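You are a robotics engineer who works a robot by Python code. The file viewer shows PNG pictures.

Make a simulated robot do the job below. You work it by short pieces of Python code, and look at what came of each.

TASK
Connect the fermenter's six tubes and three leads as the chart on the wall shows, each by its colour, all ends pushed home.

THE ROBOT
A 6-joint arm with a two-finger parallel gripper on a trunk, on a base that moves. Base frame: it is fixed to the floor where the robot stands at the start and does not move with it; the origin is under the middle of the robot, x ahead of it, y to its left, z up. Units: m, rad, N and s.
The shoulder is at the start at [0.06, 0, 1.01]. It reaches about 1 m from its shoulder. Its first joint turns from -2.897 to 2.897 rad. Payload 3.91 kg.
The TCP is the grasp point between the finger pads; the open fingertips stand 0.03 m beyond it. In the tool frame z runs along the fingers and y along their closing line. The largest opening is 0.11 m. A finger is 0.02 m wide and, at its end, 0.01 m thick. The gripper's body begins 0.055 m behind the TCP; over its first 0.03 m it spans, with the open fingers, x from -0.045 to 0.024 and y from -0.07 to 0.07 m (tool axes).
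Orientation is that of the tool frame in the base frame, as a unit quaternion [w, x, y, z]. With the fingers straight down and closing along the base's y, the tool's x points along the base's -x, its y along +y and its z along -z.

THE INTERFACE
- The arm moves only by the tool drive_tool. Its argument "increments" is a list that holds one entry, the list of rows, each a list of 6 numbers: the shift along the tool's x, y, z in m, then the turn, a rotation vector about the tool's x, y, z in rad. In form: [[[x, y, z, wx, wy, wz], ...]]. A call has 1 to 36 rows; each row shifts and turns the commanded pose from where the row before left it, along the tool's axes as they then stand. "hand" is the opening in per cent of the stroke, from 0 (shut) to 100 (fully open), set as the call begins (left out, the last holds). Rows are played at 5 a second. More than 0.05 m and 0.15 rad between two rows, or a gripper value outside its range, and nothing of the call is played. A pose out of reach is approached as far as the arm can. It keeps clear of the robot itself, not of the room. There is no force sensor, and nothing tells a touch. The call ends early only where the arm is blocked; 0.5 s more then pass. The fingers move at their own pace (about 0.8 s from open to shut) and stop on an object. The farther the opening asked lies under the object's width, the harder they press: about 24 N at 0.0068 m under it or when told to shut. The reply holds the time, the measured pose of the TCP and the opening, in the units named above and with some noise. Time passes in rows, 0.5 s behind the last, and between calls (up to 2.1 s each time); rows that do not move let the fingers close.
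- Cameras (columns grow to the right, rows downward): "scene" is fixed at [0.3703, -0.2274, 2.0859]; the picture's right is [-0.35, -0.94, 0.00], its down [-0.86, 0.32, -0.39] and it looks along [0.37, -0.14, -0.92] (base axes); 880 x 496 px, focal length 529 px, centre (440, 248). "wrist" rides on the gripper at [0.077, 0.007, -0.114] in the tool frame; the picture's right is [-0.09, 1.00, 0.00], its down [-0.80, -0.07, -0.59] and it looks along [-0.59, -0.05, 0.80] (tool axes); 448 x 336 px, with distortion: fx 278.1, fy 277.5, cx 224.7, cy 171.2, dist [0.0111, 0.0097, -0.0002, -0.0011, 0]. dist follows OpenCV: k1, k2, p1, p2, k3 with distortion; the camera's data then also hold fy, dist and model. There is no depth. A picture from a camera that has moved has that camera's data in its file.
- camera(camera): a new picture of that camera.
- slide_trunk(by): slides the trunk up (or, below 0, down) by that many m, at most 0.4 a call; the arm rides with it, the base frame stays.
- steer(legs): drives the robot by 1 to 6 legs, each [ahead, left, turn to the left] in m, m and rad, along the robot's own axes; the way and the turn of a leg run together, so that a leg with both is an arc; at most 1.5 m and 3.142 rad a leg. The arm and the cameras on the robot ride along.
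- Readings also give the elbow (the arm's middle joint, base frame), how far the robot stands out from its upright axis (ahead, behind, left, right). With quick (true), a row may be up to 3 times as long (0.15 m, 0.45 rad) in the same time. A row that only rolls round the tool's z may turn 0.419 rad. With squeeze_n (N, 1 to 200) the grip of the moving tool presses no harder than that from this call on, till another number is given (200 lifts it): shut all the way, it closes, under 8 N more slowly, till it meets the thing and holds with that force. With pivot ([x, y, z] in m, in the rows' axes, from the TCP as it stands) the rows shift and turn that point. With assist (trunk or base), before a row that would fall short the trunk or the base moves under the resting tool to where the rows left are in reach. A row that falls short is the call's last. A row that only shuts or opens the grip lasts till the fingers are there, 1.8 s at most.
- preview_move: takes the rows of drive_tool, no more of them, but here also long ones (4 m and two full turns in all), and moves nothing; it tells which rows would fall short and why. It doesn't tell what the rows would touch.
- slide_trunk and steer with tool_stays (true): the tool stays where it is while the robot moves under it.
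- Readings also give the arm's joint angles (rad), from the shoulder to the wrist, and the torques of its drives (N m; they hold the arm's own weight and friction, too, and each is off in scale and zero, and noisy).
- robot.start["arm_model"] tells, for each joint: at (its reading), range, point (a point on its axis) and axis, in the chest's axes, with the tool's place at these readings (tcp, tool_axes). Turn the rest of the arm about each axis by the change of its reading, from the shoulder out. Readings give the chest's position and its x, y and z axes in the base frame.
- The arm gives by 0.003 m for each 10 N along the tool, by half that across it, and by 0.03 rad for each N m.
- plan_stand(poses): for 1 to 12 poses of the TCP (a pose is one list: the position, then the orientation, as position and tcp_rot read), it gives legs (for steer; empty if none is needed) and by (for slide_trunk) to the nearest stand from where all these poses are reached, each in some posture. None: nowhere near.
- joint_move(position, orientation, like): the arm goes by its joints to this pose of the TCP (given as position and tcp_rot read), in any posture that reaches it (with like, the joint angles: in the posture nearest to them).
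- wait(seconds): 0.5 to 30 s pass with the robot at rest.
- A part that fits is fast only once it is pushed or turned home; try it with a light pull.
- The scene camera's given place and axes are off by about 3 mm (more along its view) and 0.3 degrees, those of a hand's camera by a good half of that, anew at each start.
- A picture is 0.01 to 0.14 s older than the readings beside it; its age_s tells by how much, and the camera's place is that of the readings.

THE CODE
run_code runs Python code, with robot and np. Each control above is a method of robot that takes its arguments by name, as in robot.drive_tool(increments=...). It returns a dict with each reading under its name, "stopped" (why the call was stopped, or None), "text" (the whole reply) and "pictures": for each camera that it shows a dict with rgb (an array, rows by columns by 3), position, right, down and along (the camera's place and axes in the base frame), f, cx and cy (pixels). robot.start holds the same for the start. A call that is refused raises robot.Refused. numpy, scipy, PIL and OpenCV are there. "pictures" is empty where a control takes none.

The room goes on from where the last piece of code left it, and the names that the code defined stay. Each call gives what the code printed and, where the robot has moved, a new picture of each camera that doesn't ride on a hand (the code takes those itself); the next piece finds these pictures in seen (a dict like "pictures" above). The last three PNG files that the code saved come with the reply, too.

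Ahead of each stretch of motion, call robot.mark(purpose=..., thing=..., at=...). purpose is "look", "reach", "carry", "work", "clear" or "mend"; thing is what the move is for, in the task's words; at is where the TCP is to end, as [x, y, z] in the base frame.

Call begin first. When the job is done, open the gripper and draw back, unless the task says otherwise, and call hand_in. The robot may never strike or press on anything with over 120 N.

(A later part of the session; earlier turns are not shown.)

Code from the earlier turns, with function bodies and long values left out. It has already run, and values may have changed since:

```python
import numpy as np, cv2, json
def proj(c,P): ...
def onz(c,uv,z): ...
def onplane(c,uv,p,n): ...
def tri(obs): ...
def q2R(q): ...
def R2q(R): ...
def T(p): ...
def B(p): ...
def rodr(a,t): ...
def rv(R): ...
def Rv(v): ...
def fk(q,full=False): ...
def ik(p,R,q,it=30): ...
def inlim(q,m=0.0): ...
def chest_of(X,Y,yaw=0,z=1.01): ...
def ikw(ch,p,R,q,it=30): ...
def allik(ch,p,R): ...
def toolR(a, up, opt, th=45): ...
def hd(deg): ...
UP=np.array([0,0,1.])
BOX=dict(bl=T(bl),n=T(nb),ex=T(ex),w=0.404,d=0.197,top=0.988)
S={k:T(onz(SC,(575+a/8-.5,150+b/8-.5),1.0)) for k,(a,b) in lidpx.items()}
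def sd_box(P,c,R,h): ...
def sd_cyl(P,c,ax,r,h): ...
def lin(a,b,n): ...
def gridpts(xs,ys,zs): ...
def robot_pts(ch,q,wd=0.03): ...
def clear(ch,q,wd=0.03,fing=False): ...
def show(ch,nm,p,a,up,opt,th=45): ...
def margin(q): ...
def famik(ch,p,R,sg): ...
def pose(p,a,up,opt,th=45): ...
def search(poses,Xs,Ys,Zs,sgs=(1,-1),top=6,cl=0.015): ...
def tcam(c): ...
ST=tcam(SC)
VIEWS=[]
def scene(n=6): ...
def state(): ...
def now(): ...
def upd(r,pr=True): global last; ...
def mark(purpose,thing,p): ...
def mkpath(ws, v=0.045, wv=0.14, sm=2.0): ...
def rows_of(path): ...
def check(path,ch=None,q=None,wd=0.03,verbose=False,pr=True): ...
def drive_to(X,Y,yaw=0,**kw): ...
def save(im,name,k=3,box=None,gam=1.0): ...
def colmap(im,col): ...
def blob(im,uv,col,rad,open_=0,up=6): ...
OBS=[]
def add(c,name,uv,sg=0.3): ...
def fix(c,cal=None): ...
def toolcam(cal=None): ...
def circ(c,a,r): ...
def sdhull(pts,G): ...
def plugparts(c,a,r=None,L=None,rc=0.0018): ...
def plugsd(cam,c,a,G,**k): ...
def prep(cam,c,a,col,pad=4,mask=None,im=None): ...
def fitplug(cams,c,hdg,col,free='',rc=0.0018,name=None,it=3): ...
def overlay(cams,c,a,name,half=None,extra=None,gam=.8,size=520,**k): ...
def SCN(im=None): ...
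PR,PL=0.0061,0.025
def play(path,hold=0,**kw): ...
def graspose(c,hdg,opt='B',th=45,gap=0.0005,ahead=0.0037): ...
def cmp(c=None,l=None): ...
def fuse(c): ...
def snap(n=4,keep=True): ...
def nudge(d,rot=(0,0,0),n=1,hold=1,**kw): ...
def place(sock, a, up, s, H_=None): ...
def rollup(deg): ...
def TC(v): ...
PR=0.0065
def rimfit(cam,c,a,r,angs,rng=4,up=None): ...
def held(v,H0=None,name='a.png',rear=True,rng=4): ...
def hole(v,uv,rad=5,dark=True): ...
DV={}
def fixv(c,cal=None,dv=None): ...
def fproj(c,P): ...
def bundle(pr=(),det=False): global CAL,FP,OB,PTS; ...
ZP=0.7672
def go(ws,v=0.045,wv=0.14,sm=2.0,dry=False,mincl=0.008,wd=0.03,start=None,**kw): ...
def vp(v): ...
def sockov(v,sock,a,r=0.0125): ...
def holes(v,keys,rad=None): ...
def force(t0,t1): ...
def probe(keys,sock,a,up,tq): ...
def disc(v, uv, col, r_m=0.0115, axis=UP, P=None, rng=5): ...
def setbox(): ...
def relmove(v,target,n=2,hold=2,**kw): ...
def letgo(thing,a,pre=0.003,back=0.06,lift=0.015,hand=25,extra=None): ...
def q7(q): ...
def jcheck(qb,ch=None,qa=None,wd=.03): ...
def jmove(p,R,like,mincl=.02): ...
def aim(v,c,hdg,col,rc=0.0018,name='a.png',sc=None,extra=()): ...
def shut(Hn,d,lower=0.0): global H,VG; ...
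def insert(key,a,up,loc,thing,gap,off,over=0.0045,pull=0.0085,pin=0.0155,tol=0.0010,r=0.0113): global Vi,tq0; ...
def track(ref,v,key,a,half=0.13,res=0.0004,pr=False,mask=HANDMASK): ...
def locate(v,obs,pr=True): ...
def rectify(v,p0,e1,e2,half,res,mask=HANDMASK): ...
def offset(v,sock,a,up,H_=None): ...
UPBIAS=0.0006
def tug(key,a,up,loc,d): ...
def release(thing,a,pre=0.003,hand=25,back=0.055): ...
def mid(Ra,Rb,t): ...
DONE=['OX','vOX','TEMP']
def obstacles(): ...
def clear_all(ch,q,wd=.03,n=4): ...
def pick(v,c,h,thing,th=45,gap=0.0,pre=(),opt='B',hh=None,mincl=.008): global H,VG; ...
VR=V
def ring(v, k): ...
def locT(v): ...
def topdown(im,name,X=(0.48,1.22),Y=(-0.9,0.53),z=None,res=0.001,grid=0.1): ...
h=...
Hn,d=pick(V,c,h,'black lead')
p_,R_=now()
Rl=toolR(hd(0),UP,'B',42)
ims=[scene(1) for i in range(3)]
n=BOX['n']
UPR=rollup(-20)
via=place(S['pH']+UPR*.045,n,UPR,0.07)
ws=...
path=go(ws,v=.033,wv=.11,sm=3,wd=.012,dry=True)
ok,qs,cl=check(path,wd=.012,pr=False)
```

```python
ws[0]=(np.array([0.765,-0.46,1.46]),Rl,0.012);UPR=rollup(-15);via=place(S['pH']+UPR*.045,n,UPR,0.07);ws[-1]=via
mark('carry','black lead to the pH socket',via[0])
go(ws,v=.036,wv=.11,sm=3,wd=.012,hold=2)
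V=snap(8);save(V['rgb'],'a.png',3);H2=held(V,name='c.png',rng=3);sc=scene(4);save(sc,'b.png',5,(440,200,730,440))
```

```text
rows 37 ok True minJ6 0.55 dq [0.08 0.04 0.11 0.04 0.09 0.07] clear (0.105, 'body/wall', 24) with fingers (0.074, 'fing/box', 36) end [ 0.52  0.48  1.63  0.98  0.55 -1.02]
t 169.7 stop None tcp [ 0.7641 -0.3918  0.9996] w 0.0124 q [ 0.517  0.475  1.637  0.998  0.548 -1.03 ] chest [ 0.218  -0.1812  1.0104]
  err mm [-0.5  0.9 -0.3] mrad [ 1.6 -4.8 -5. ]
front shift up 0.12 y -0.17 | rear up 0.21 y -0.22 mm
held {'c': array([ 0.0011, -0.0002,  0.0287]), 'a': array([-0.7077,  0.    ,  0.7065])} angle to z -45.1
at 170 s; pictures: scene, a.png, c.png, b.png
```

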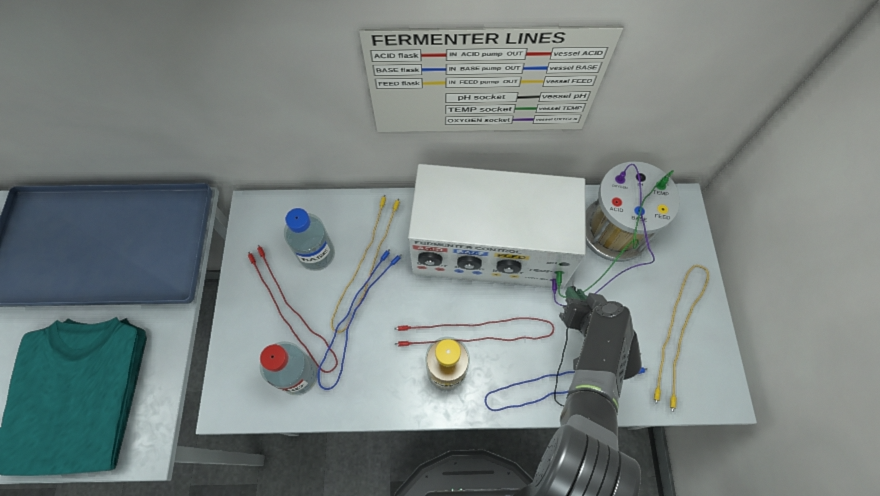

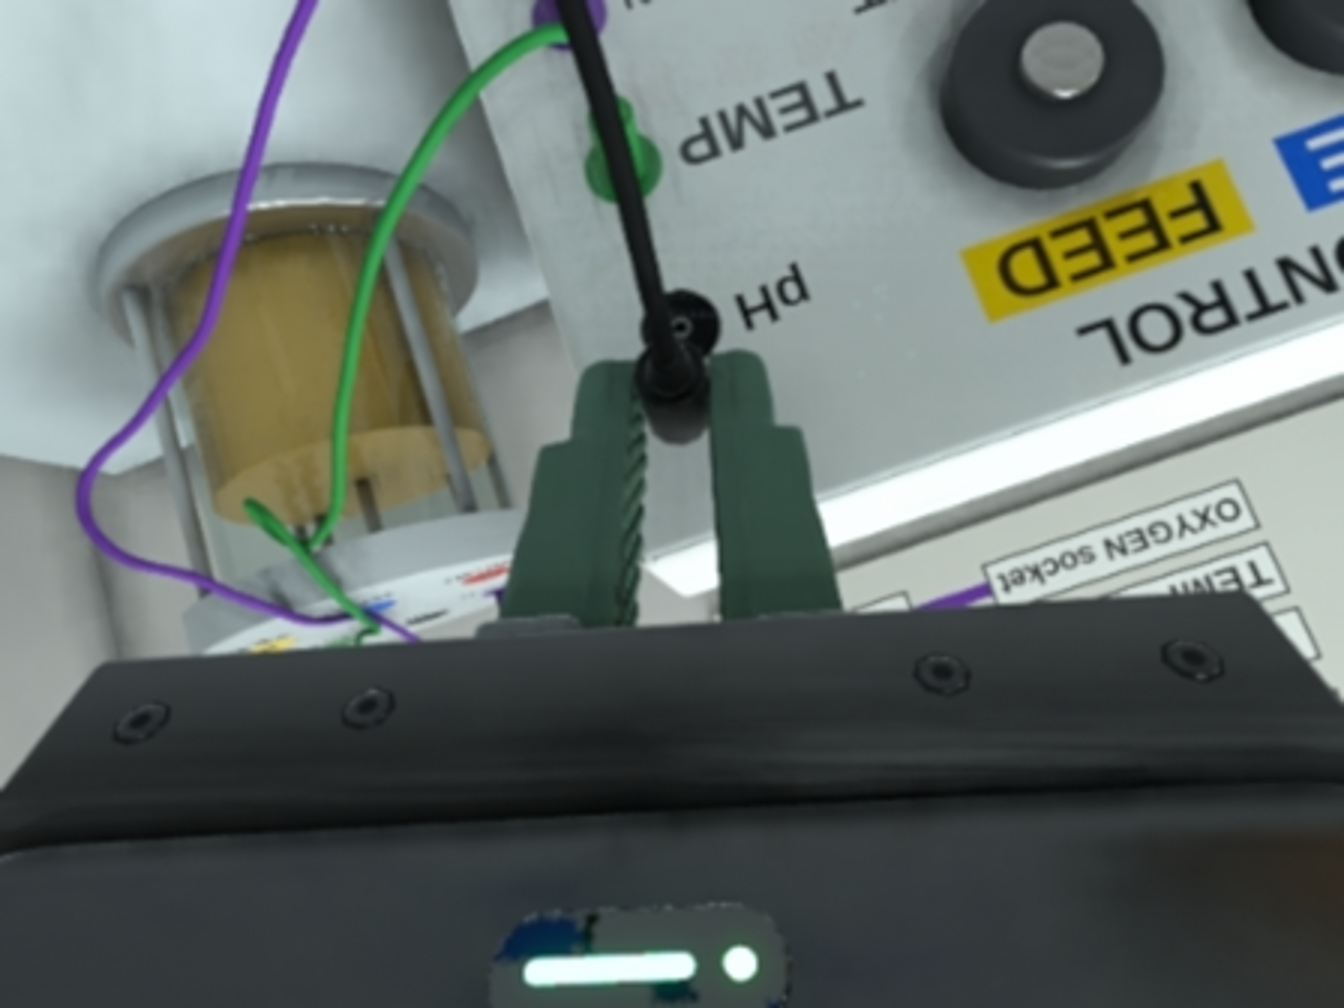

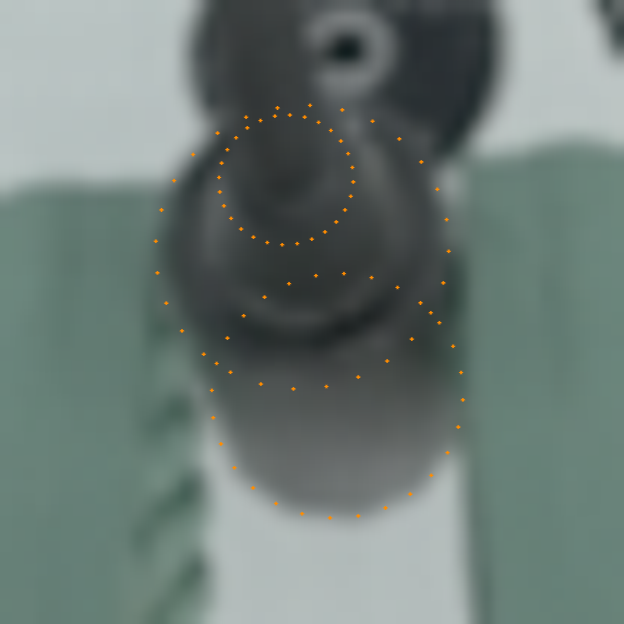

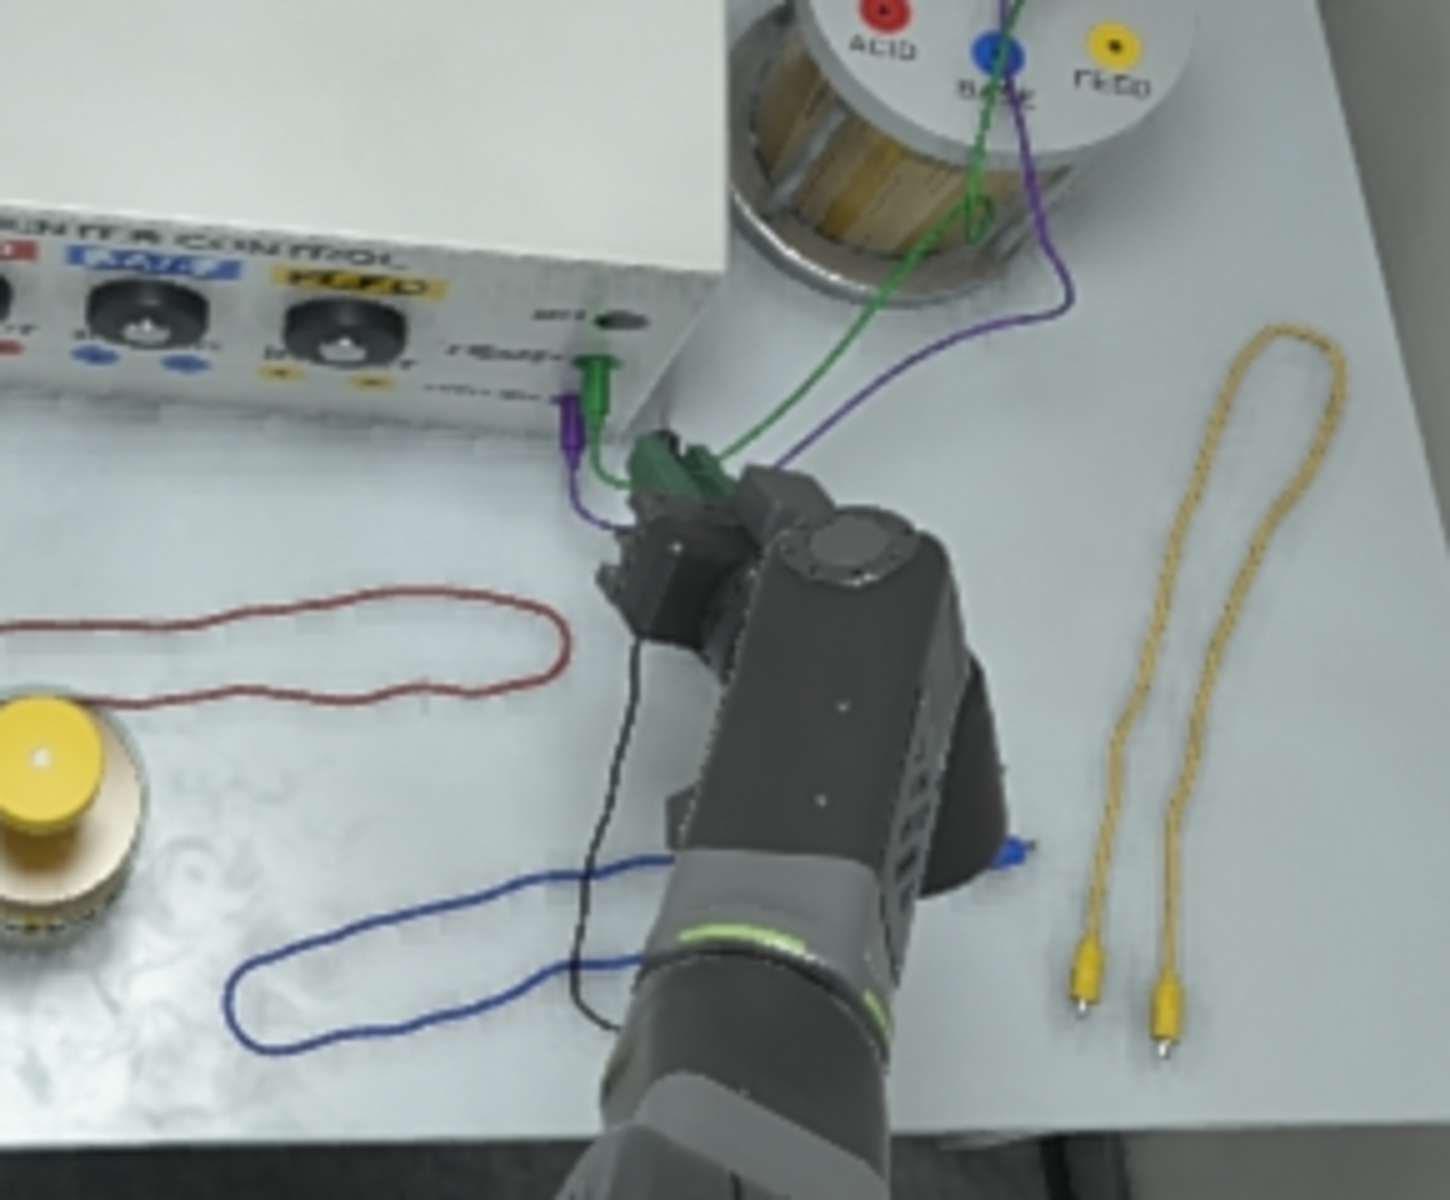

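```python
u=hole(V,np.array((681,326))/3-.33,3);print(u,proj(fixv(V),S['pH']))
ob=track(VR if False else [v for v in VIEWS if any(o[0] is v and o[1]=='TEMP' for o in OBS)][0],V,'TEMP',n,pr=True)
if ob: locate(V,ob);print(proj(fixv(V),S['pH']))
S['pH']=onplane(fixv(V),u,S['pH'],n);print(S['pH']);H=H2;VR=V
so=place(S['pH']-UPR*UPBIAS,n,UPR,0.0185);pre=place(S['pH']+UPR*.004,n,UPR,0.035)
mark('carry','black lead to the pH socket',so[0])
go([pre,so+(0.01,)],v=.02,wd=.012,hold=2,start=vp(V))
V=snap(6);ob=track(VR,V,'pH',n,pr=True);locate(V,ob);gap,off=offset(V,S['pH'],n,UPR)
overlay([TC(V)],H['c'],H['a'],'a.png',half=40,size=560,gam=.6,extra=sockov(V,S['pH'],n,.0112))
```

```text
[225.8842 108.7926] [226.8846 109.477 ]
tracked 10 of 10
locate [-0.4  0.3  0.3 -0.1 -0.1  0.4] n 10 rms px 0.04
[226.526  109.4723]
[ 0.8672 -0.388   0.9349]
rows 7 ok True minJ6 0.48 dq [0.01 0.04 0.02 0.03 0.02 0.03] clear (0.06, 'body/box', 6) with fingers (0.023, 'fing/box', 6) end [ 0.46  0.63  1.54  1.07  0.48 -1.08]
t 171.7 stop None tcp [ 0.8197 -0.3882  0.9557] w 0.0124 q [ 0.464  0.632  1.529  1.061  0.49  -1.075] chest [ 0.2183 -0.1812  1.0104]
  err mm [ 1.8 -2.1  1.6] mrad [2.7 1.6 5. ]
tracked 13 of 14
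locate [-0.2  0.2 -0.2  1.  -0.6  0.1] n 13 rms px 0.27
gap 16.7 mm | pin tip off: up 1.67 left -1.03 mm | tilt up -0.2 left 0.3 deg
at 172 s; pictures: scene, a.png
```

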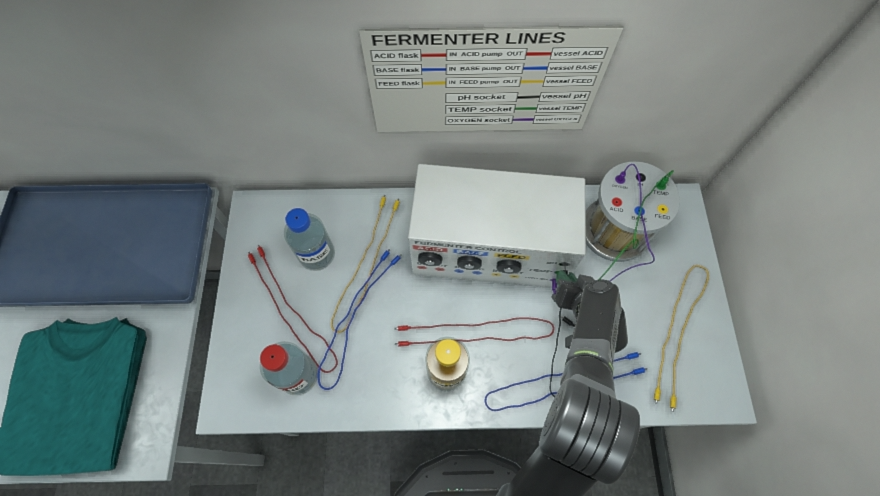

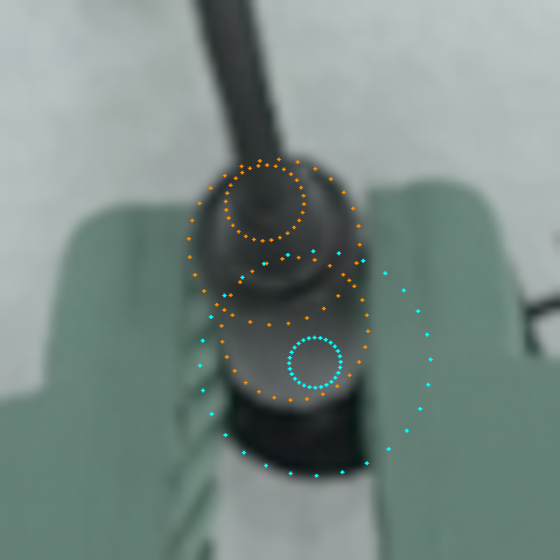

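```python
insert('pH',n,UPR,lambda v:track(VR,v,'pH',n),'black lead into the pH socket',gap,off,over=0.004,pull=0.0105);
```

```text
gap 16.7 mm | pin tip off: up 1.67 left -1.03 mm | tilt up -0.2 left 0.3 deg
t 172.4 stop None tcp [ 0.8193 -0.3885  0.9543] w 0.0124 q [ 0.461  0.635  1.529  1.066  0.487 -1.08 ] chest [ 0.2183 -0.1812  1.0104]
gap 15.8 mm | pin tip off: up -0.57 left -0.14 mm | tilt up -0.1 left 0.3 deg
t 173.3 stop None tcp [ 0.8285 -0.3883  0.9556] w 0.0124 q [ 0.45   0.649  1.504  1.038  0.487 -1.042] chest [ 0.218  -0.1812  1.0104]
gap 7.1 mm | pin tip off: up 0.01 left 0.45 mm | tilt up -0.3 left 0.3 deg
   force [ 3.5 -0.8  0.9] along 3.5
t 174.4 stop None tcp [ 0.8358 -0.39    0.9547] w 0.0124 q [ 0.44   0.661  1.48   0.997  0.49  -0.995] chest [ 0.2173 -0.1796  1.0109]
gap 0.5 mm | pin tip off: up -0.08 left 0.39 mm | tilt up -0.8 left 0.3 deg
   force [11.8 -5.3  0.8] along 12.4
t 175.3 stop None tcp [ 0.835  -0.3898  0.9544] w 0.0124 q [ 0.449  0.653  1.499  1.056  0.475 -1.059] chest [ 0.2208 -0.1807  1.0095]
gap 0.7 mm | pin tip off: up -0.04 left 0.37 mm | tilt up 0.4 left 0.3 deg
   force [-13.1   0.8  -0.5] along -13.1
at 175 s; pictures: scene, b.png
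```

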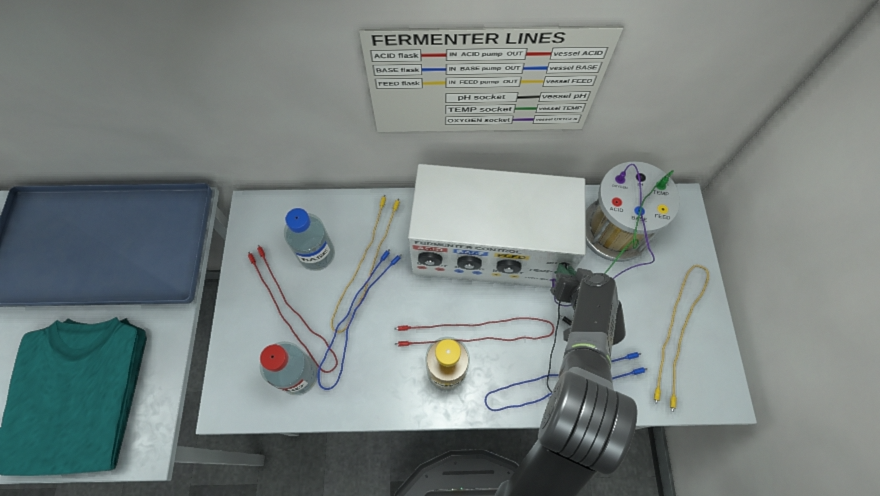

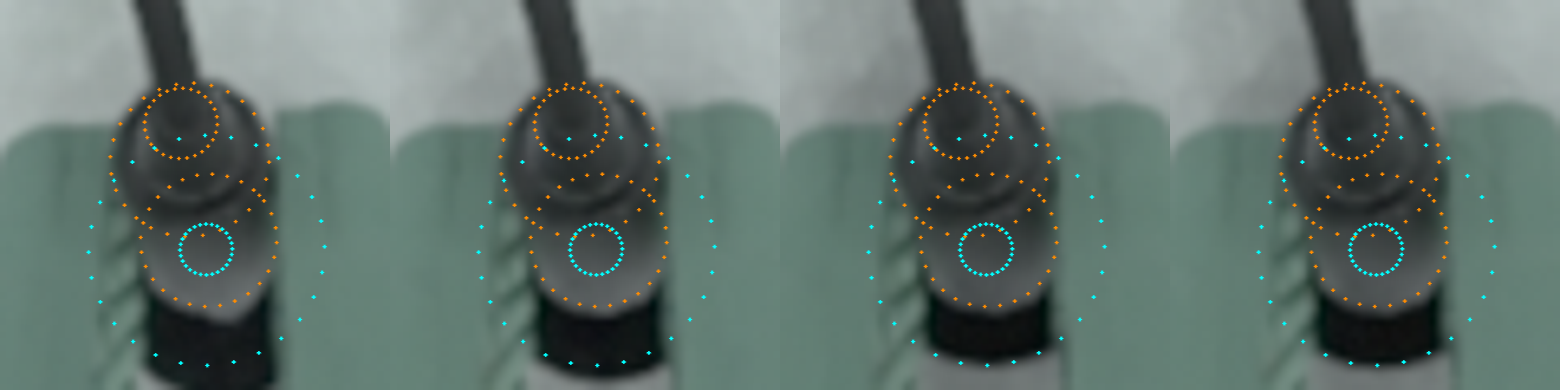

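```python
DONE.append('pH');sc=scene();save(sc,'c.png',12,(535,295,600,350))
c0=onz(fix(ST),(567,321),ZP);print(c0);h0=55
p_,R_=release('black lead',n,pre=0.004)
pg,Rg=graspose(c0,h0);hov=pg-0.10*Rg[:,2]+UP*.005
mark('reach','black lead, other end',hov)
go([(p_-0.06*R_[:,2]+UP*.005,R_,0.025),(hov+UP*.09+np.array([.01,0.0,0]),mid(R_,Rg,.75)),(hov,Rg)],hold=2,mincl=.02);OB=obstacles()
V=snap(8);save(V['rgb'],'a.png',2);sc=scene();save(sc,'b.png',5,(440,200,730,440))
```

```text
[ 0.7751 -0.4221  0.7672]
t 176.3 stop None tcp [ 0.8332 -0.3904  0.9541] w 0.0275 q [ 0.445  0.656  1.494  1.031  0.478 -1.031] chest [ 0.2188 -0.1808  1.0101]
rows 13 ok True minJ6 0.48 dq [0.07 0.08 0.06 0.04 0.12 0.16] clear (0.049, 'body/box', 0) with fingers (0.011, 'fing/box', 0) end [ 0.8   0.96  1.22  0.82  1.27 -2.14]
t 179.5 stop None tcp [ 0.7254 -0.4975  0.8664] w 0.0275 q [ 0.799  0.963  1.21   0.813  1.276 -2.135] chest [ 0.2182 -0.1805  1.0114]
  err mm [ 1.6 -1.6  1.6] mrad [0.8 0.9 4.5]
at 179 s; pictures: scene, c.png, a.png, b.png
```

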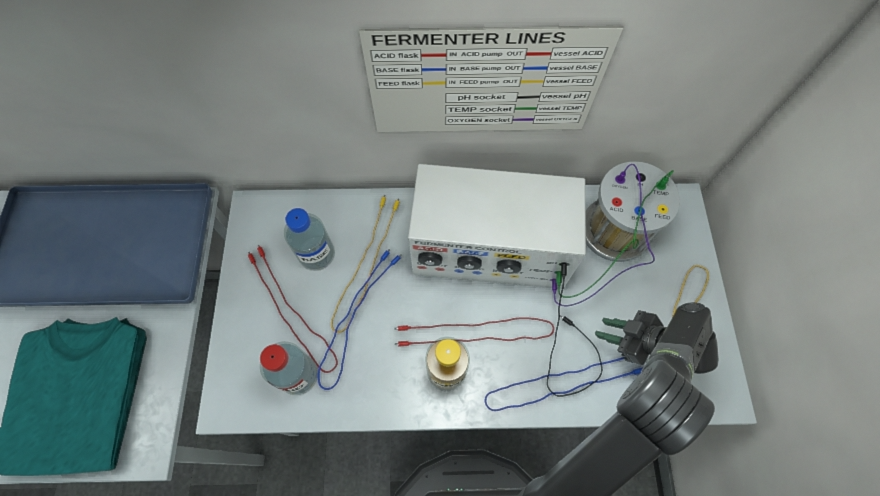

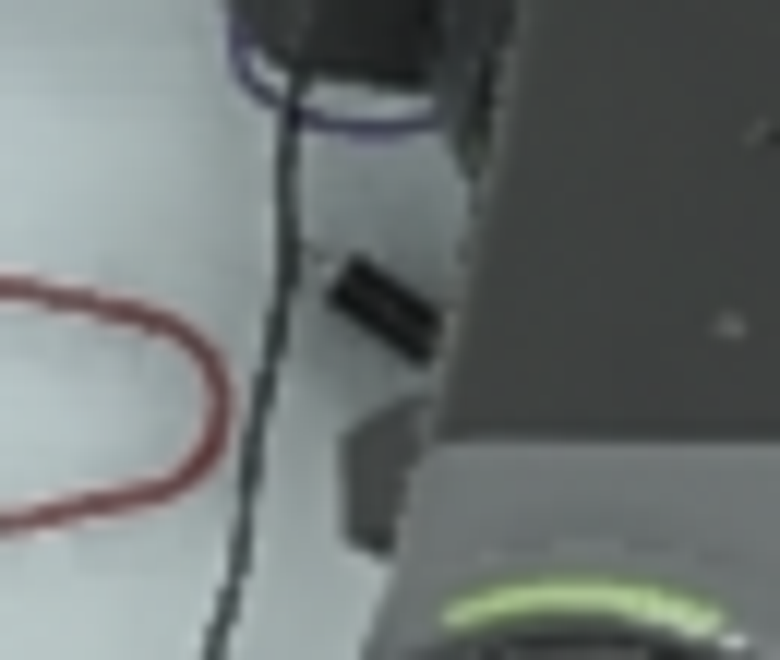

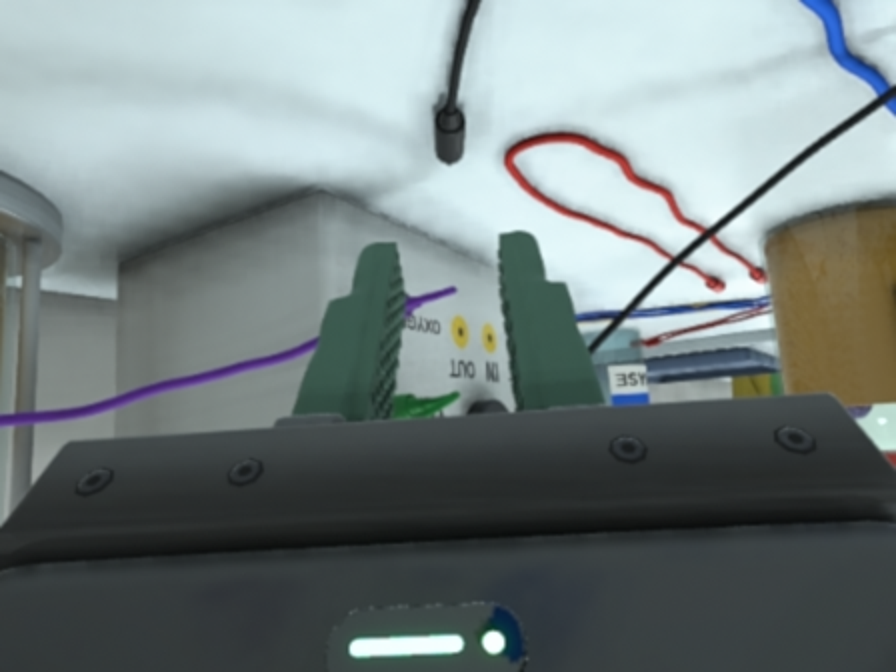

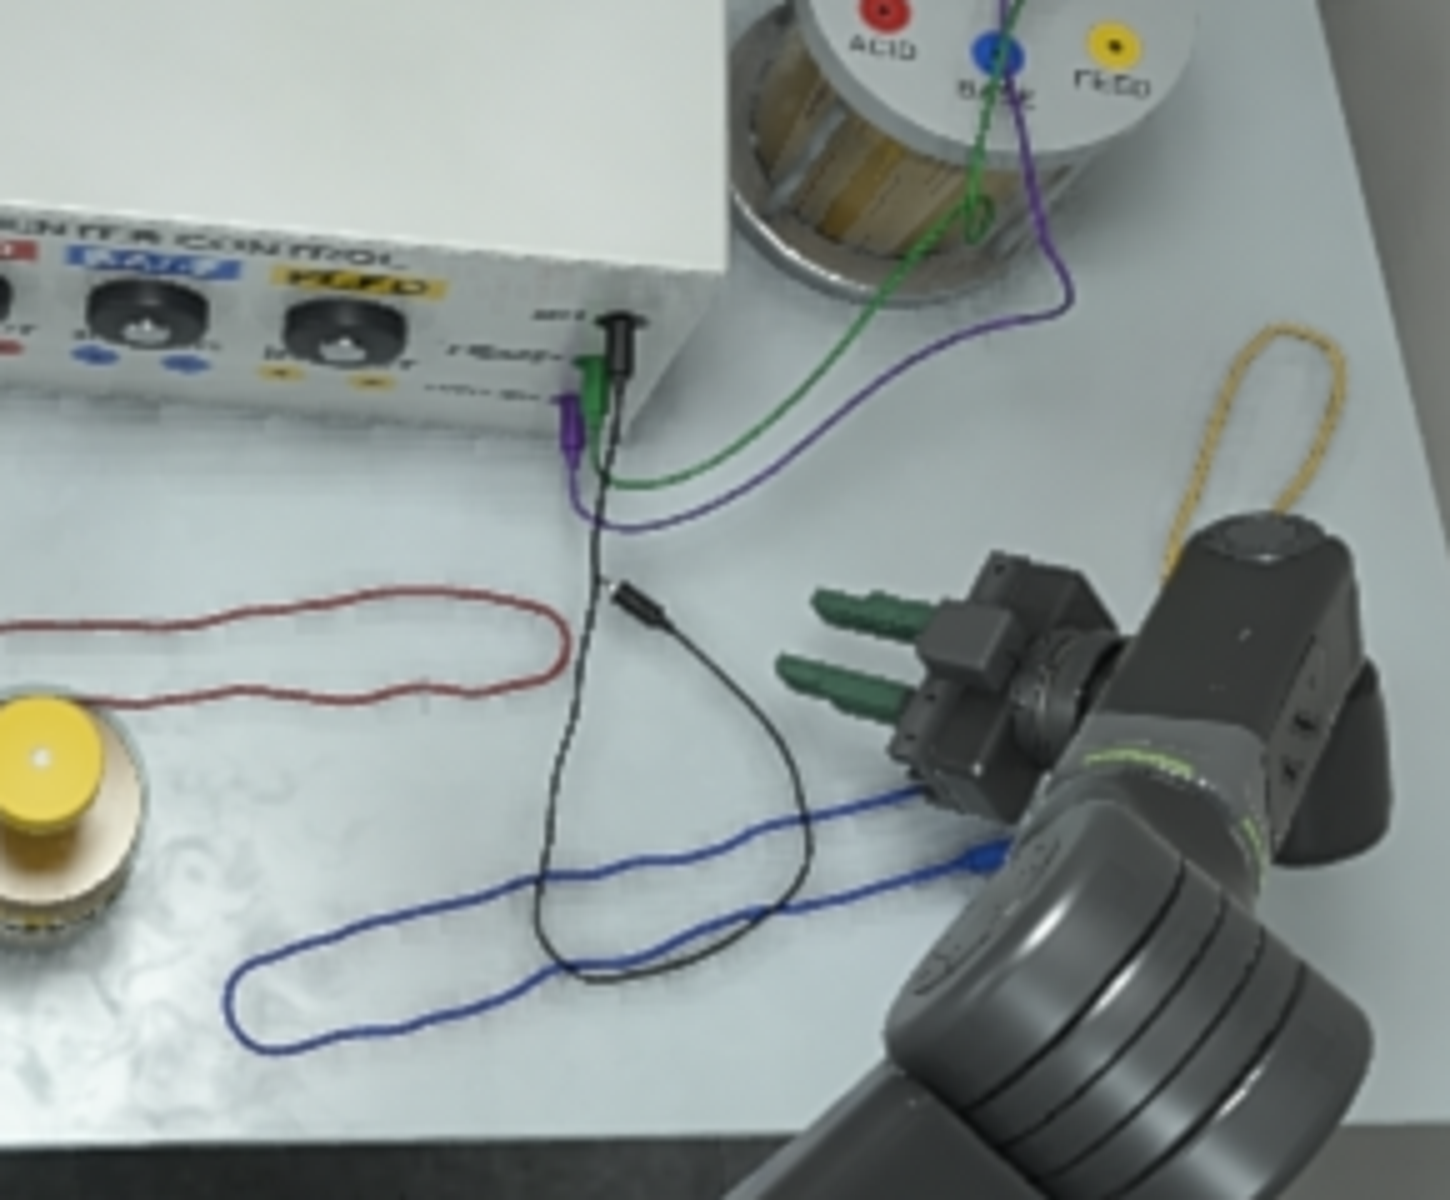

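```python
c,h=aim(V,c0,52,'K',sc=sc,name='b.png')
f=c+hd(h)*PL/2;DV.pop(V['id']);uf=rimfit(fixv(V),f,hd(h),PR,np.arange(-80,81,5),5,up=UP);print(uf,proj(fixv(V),f));locate(V,[(f,uf)])
overlay([fixv(V),SCN(sc)],c,hd(h),'b.png')
Hn,d=pick(V,c,h,'black lead, other end',mincl=.02)
```

```text
plug [ 0.7765 -0.422   0.7672] hdg 49.1 r,L [0.0065 0.025 ] pitch 0.0 rms 0.164
plug [ 0.7758 -0.4243  0.7672] hdg 50.4 r,L [0.0065 0.025 ] pitch 0.0 rms 0.149
locate [-0.1  0.9  1.3  0.8 -0.2  0.3] n 1 rms px 0.01
[224.2906  74.6382] [224.6906  75.5382]
locate [-0.   0.4  0.6  0.5 -0.2  0.1] n 1 rms px 0.01
rows 7 ok True minJ6 1.04 dq [0.03 0.03 0.02 0.04 0.07 0.01] clear (0.034, 'cam/table', 6) with fingers (0.001, 'fing/table', 6) end [ 0.69  1.07  1.28  0.96  1.04 -2.17]
t 181.3 stop None tcp [ 0.7656 -0.4333  0.789 ] w 0.0272 q [ 0.679  1.068  1.283  0.963  1.033 -2.166] chest [ 0.2179 -0.1803  1.0115]
  err mm [0.7 2.5 0.2] mrad [-0.6  3.1 -5.1]
front, rear off (mm) [[0.65, -0.54, -0.39], [1.19, -1.0, -0.68]]
at 181 s; pictures: scene, b.png, a.png
```

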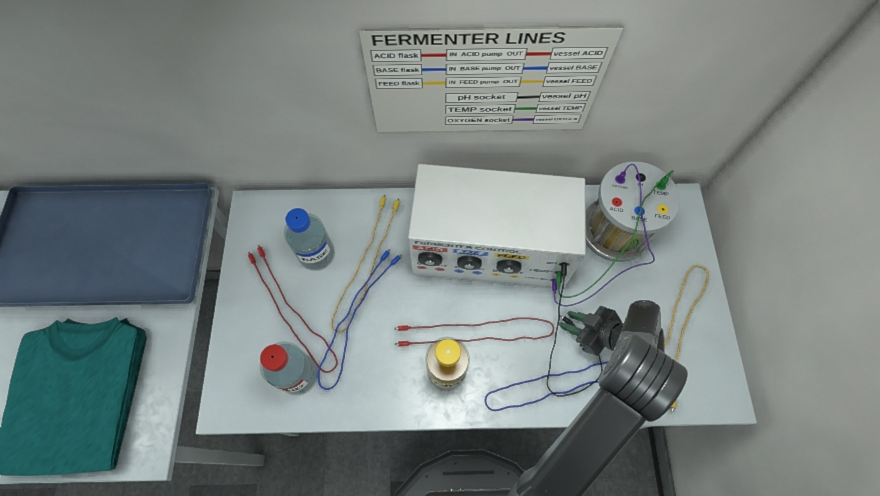

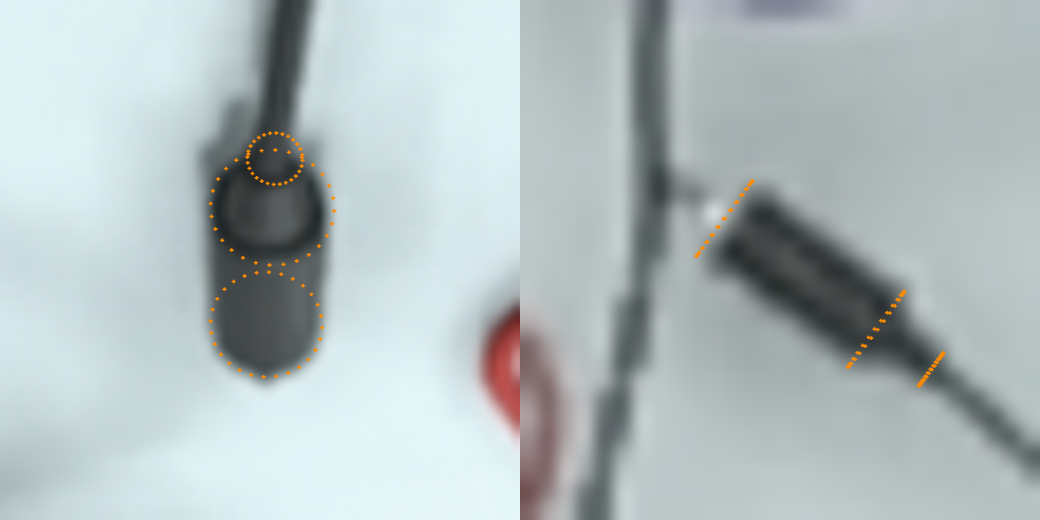

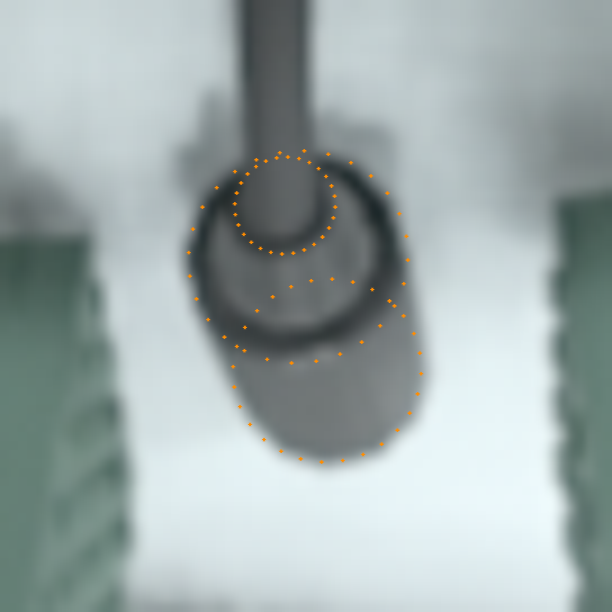

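```python
shut(Hn,np.array([0.0009,-0.0008,0.0003])-hd(h)*0.003)
p_,R_=now();print((c-hd(h)*.0009-p_)@hd(h),Hn['c']@Hn['a'])
ch,q=state()
for yaw in (135,142,148):
    up=hd(yaw);via=place(S['vpH']+up*.04,-UP,up,0.075);fin=place(S['vpH'],-UP,up,0)
    ws=[(p_+UP*.02-hd(h)*.005,R_,.02),(p_+np.array([-.02,-.05,.13]),mid(R_,via[1],.12)),(np.array([0.83,-0.53,1.07]),mid(R_,via[1],.55)),via]
    ok,qs,cl=check(mkpath([(p_,R_)]+ws+[fin],v=.033,wv=.12,sm=3),wd=.012);print(clear_all(ch,qs[-1],.012,5))
```

```text
t 181.9 stop None tcp [ 0.7642 -0.4373  0.7886] w 0.0273 q [ 0.688  1.07   1.278  0.96   1.042 -2.168] chest [ 0.2185 -0.1803  1.0113]
t 183.2 stop None tcp [ 0.7639 -0.4371  0.7889] w 0.0118 q [ 0.684  1.066  1.283  0.958  1.033 -2.168] chest [ 0.2184 -0.1803  1.0114]
front shift up 0.46 y -0.71 | rear up 0.28 y 0.09 mm
held {'c': array([ 0.0014, -0.0004,  0.0289]), 'a': array([-0.7119,  0.    ,  0.7022])} angle to z -45.4
0.019937451223180795 0.01948427124746188
rows 26 ok True minJ6 0.77 dq [0.03 0.06 0.06 0.08 0.04 0.03] clear (0.033, 'body/plug_vOX', 25) with fingers (0.003, 'fing/table', 0) end [ 0.33  1.23  0.46 -0.47  0.77 -2.46]
[(0.004, 'fing/vessel'), (0.007, 'fing/plug_vOX'), (0.027, 'fing/plug_vTEMP'), (0.033, 'body/plug_vOX'), (0.038, 'body/box')]
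rows 26 ok True minJ6 0.70 dq [0.03 0.06 0.06 0.07 0.05 0.04] clear (0.035, 'body/plug_vOX', 25) with fingers (0.003, 'fing/table', 0) end [ 0.36  1.21  0.49 -0.35  0.7  -2.65]
[(0.004, 'fing/vessel'), (0.012, 'fing/plug_vOX'), (0.028, 'fing/plug_vTEMP'), (0.035, 'body/plug_vOX'), (0.038, 'body/vessel')]
rows 27 ok True minJ6 0.68 dq [0.03 0.06 0.05 0.07 0.05 0.06] clear (0.038, 'body/plug_vOX', 26) with fingers (0.003, 'fing/table', 0) end [ 0.38  1.19  0.5  -0.21  0.68 -2.84]
[(0.004, 'fing/vessel'), (0.015, 'fing/plug_vOX'), (0.028, 'fing/plug_vTEMP'), (0.038, 'body/plug_vOX'), (0.038, 'body/vessel')]
at 183 s; pictures: scene, b.png
```

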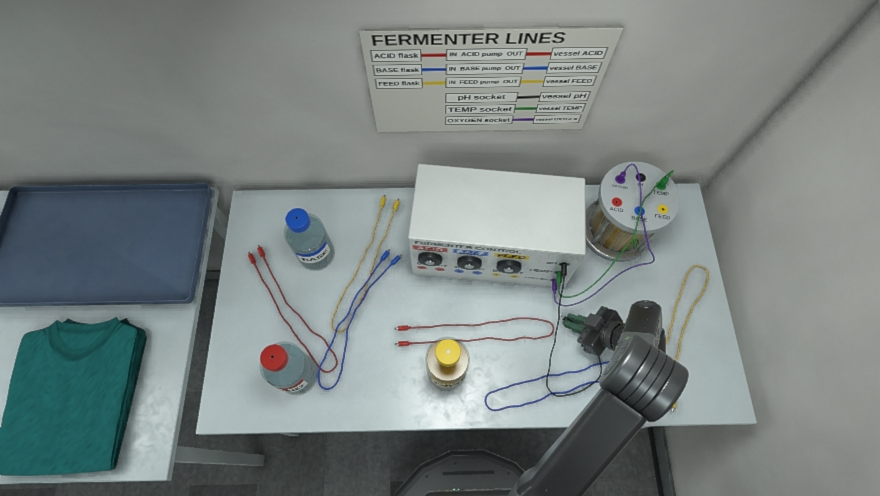

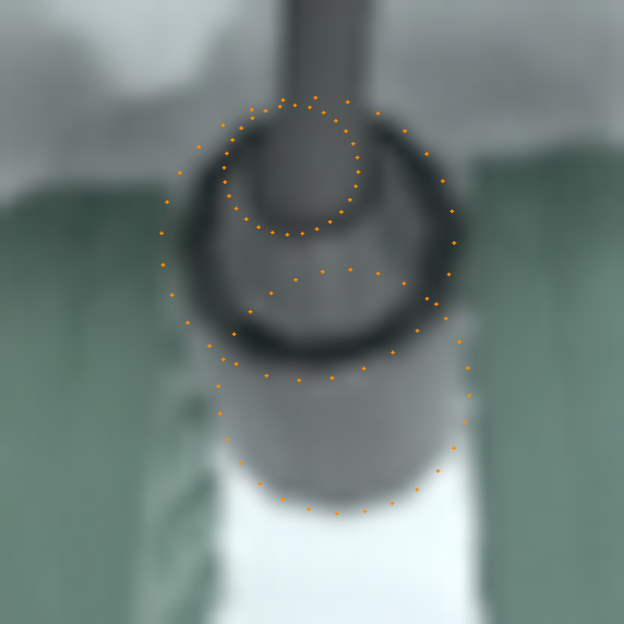

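```python
def held(v,H0=None,name='a.png',rng=4,yaw=True):
    h=H0 or H;cam=TC(v);a=h['a']/np.linalg.norm(h['a']);f=h['c']+a*PL/2;b=h['c']-a*PL/2
    uf=rimfit(cam,f,a,PR,np.arange(-70,71,5),rng);ub=rimfit(cam,b,a,PR,np.r_[np.arange(-40,41,5),np.arange(105,256,5)],rng)
    F=onplane(cam,uf,f,a);Bk=onplane(cam,ub,b,a);u=np.array([0,0,-1.]);u=u-a*(u@a);u/=np.linalg.norm(u)
    print('front shift up %.2f y %.2f | rear up %.2f y %.2f mm'%((F-f)@u*1e3,F[1]*1e3,(Bk-b)@u*1e3,Bk[1]*1e3))
    a2=F-Bk;a2[1]*=0.6 if yaw else 0;a2/=np.linalg.norm(a2);F[1]=(4*F[1]+Bk[1])/5
    h2=dict(c=F-a2*PL/2,a=a2);print('held',h2,'angle to z %.1f'%np.degrees(np.arctan2(a2[0],a2[2])))
    if name: overlay([cam],h2['c'],h2['a'],name,half=26,size=468,gam=.55)
    return h2
H=held(VG,Hn,name=None)
up=hd(146);via=place(S['vpH']+up*.045,-UP,up,0.085)
ws=[(p_+UP*.02-hd(h)*.005,R_,.02),(p_+np.array([-.02,-.05,.13]),mid(R_,via[1],.12)),(np.array([0.83,-0.53,1.08]),mid(R_,via[1],.55)),via]
mark('carry','black lead to the vessel pH port',via[0])
go(ws,v=.033,wv=.12,sm=3,wd=.012,hold=3,mincl=.02)
V=snap(8);save(V['rgb'],'a.png',3);H2=held(V,name='c.png',rng=3)
```

```text
front shift up 0.46 y -0.71 | rear up 0.28 y 0.09 mm
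held {'c': array([ 0.0014, -0.0003,  0.0289]), 'a': array([-0.7118, -0.0192,  0.7021])} angle to z -45.4
rows 24 ok True minJ6 0.73 dq [0.03 0.05 0.05 0.07 0.05 0.06] clear (0.038, 'cam/table', 0) with fingers (0.003, 'fing/table', 0) end [ 0.35  1.    0.66 -0.26  0.73 -2.8 ]
t 188.7 stop None tcp [ 1.0262 -0.5594  1.077 ] w 0.0117 q [ 0.356  0.997  0.656 -0.255  0.724 -2.803] chest [ 0.2183 -0.1809  1.0115]
  err mm [-1.  -1.9 -1. ] mrad [ 2.5 -1.7 -0.4]
front shift up 0.00 y -0.55 | rear up -1.64 y 0.35 mm
held {'c': array([ 0.0019, -0.0001,  0.0295]), 'a': array([-0.756 , -0.0216,  0.6542])} angle to z -49.1
at 189 s; pictures: scene, a.png, c.png
```

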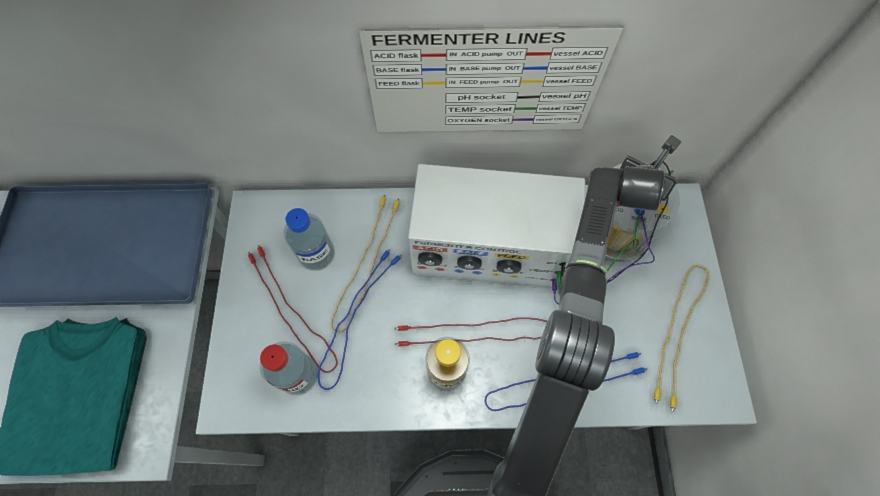

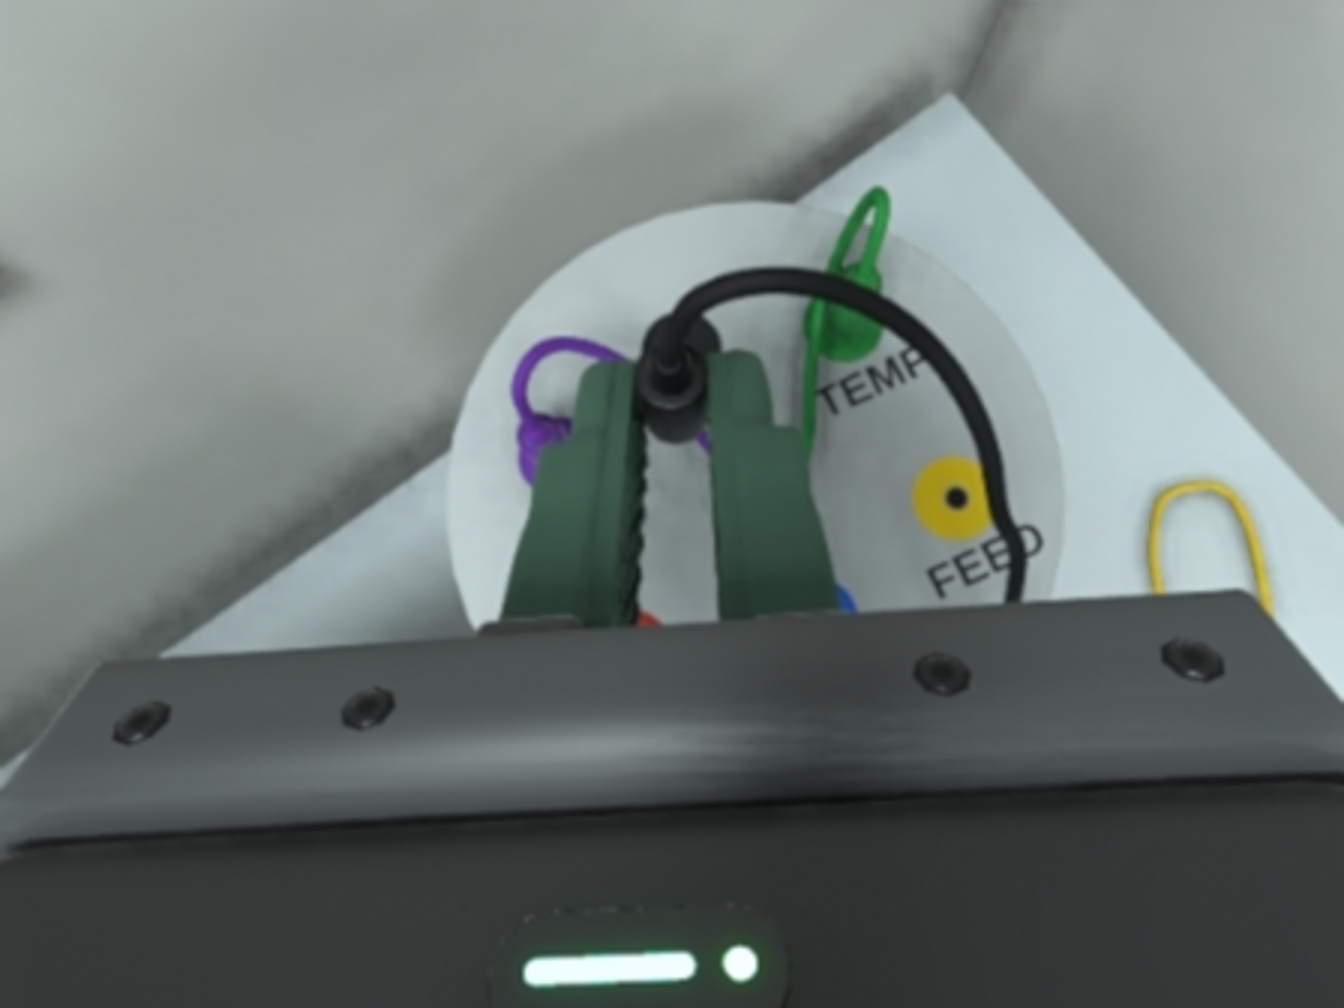

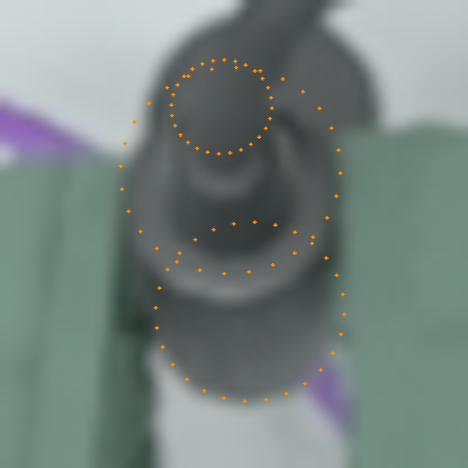

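```python
ob=holes(V,['vY']);locate(V,ob);VR=V
so=place(S['vpH']-up*UPBIAS,-UP,up,0.036);mark('carry','black lead to the vessel pH port',so[0])
go([(so[0]+UP*.02,so[1]),so],v=.018,wd=.012,hold=2,start=vp(V))
V=snap(8);save(V['rgb'],'a.png',3)
overlay([TC(V)],H['c'],H['a'],'b.png',half=45,size=720,gam=.6,extra=sockov(V,S['vpH'],UP,.0115))
```

```text
locate [ 0.6  0.7 -0.2  0.4 -0.4  0.1] n 1 rms px 0.02
rows 7 ok True minJ6 0.72 dq [0.   0.05 0.07 0.01 0.02 0.01] clear (0.06, 'body/box', 6) with fingers (0.024, 'fing/plug_vOX', 6) end [ 0.37  1.17  0.44 -0.24  0.76 -2.83]
t 190.9 stop None tcp [ 1.062  -0.5849  1.0297] w 0.0117 q [ 0.372  1.166  0.443 -0.229  0.761 -2.84 ] chest [ 0.2184 -0.181   1.0115]
  err mm [-1.9 -1.5  0.8] mrad [ 3.2 -3.5 -0.4]
at 191 s; pictures: scene, a.png, b.png
```

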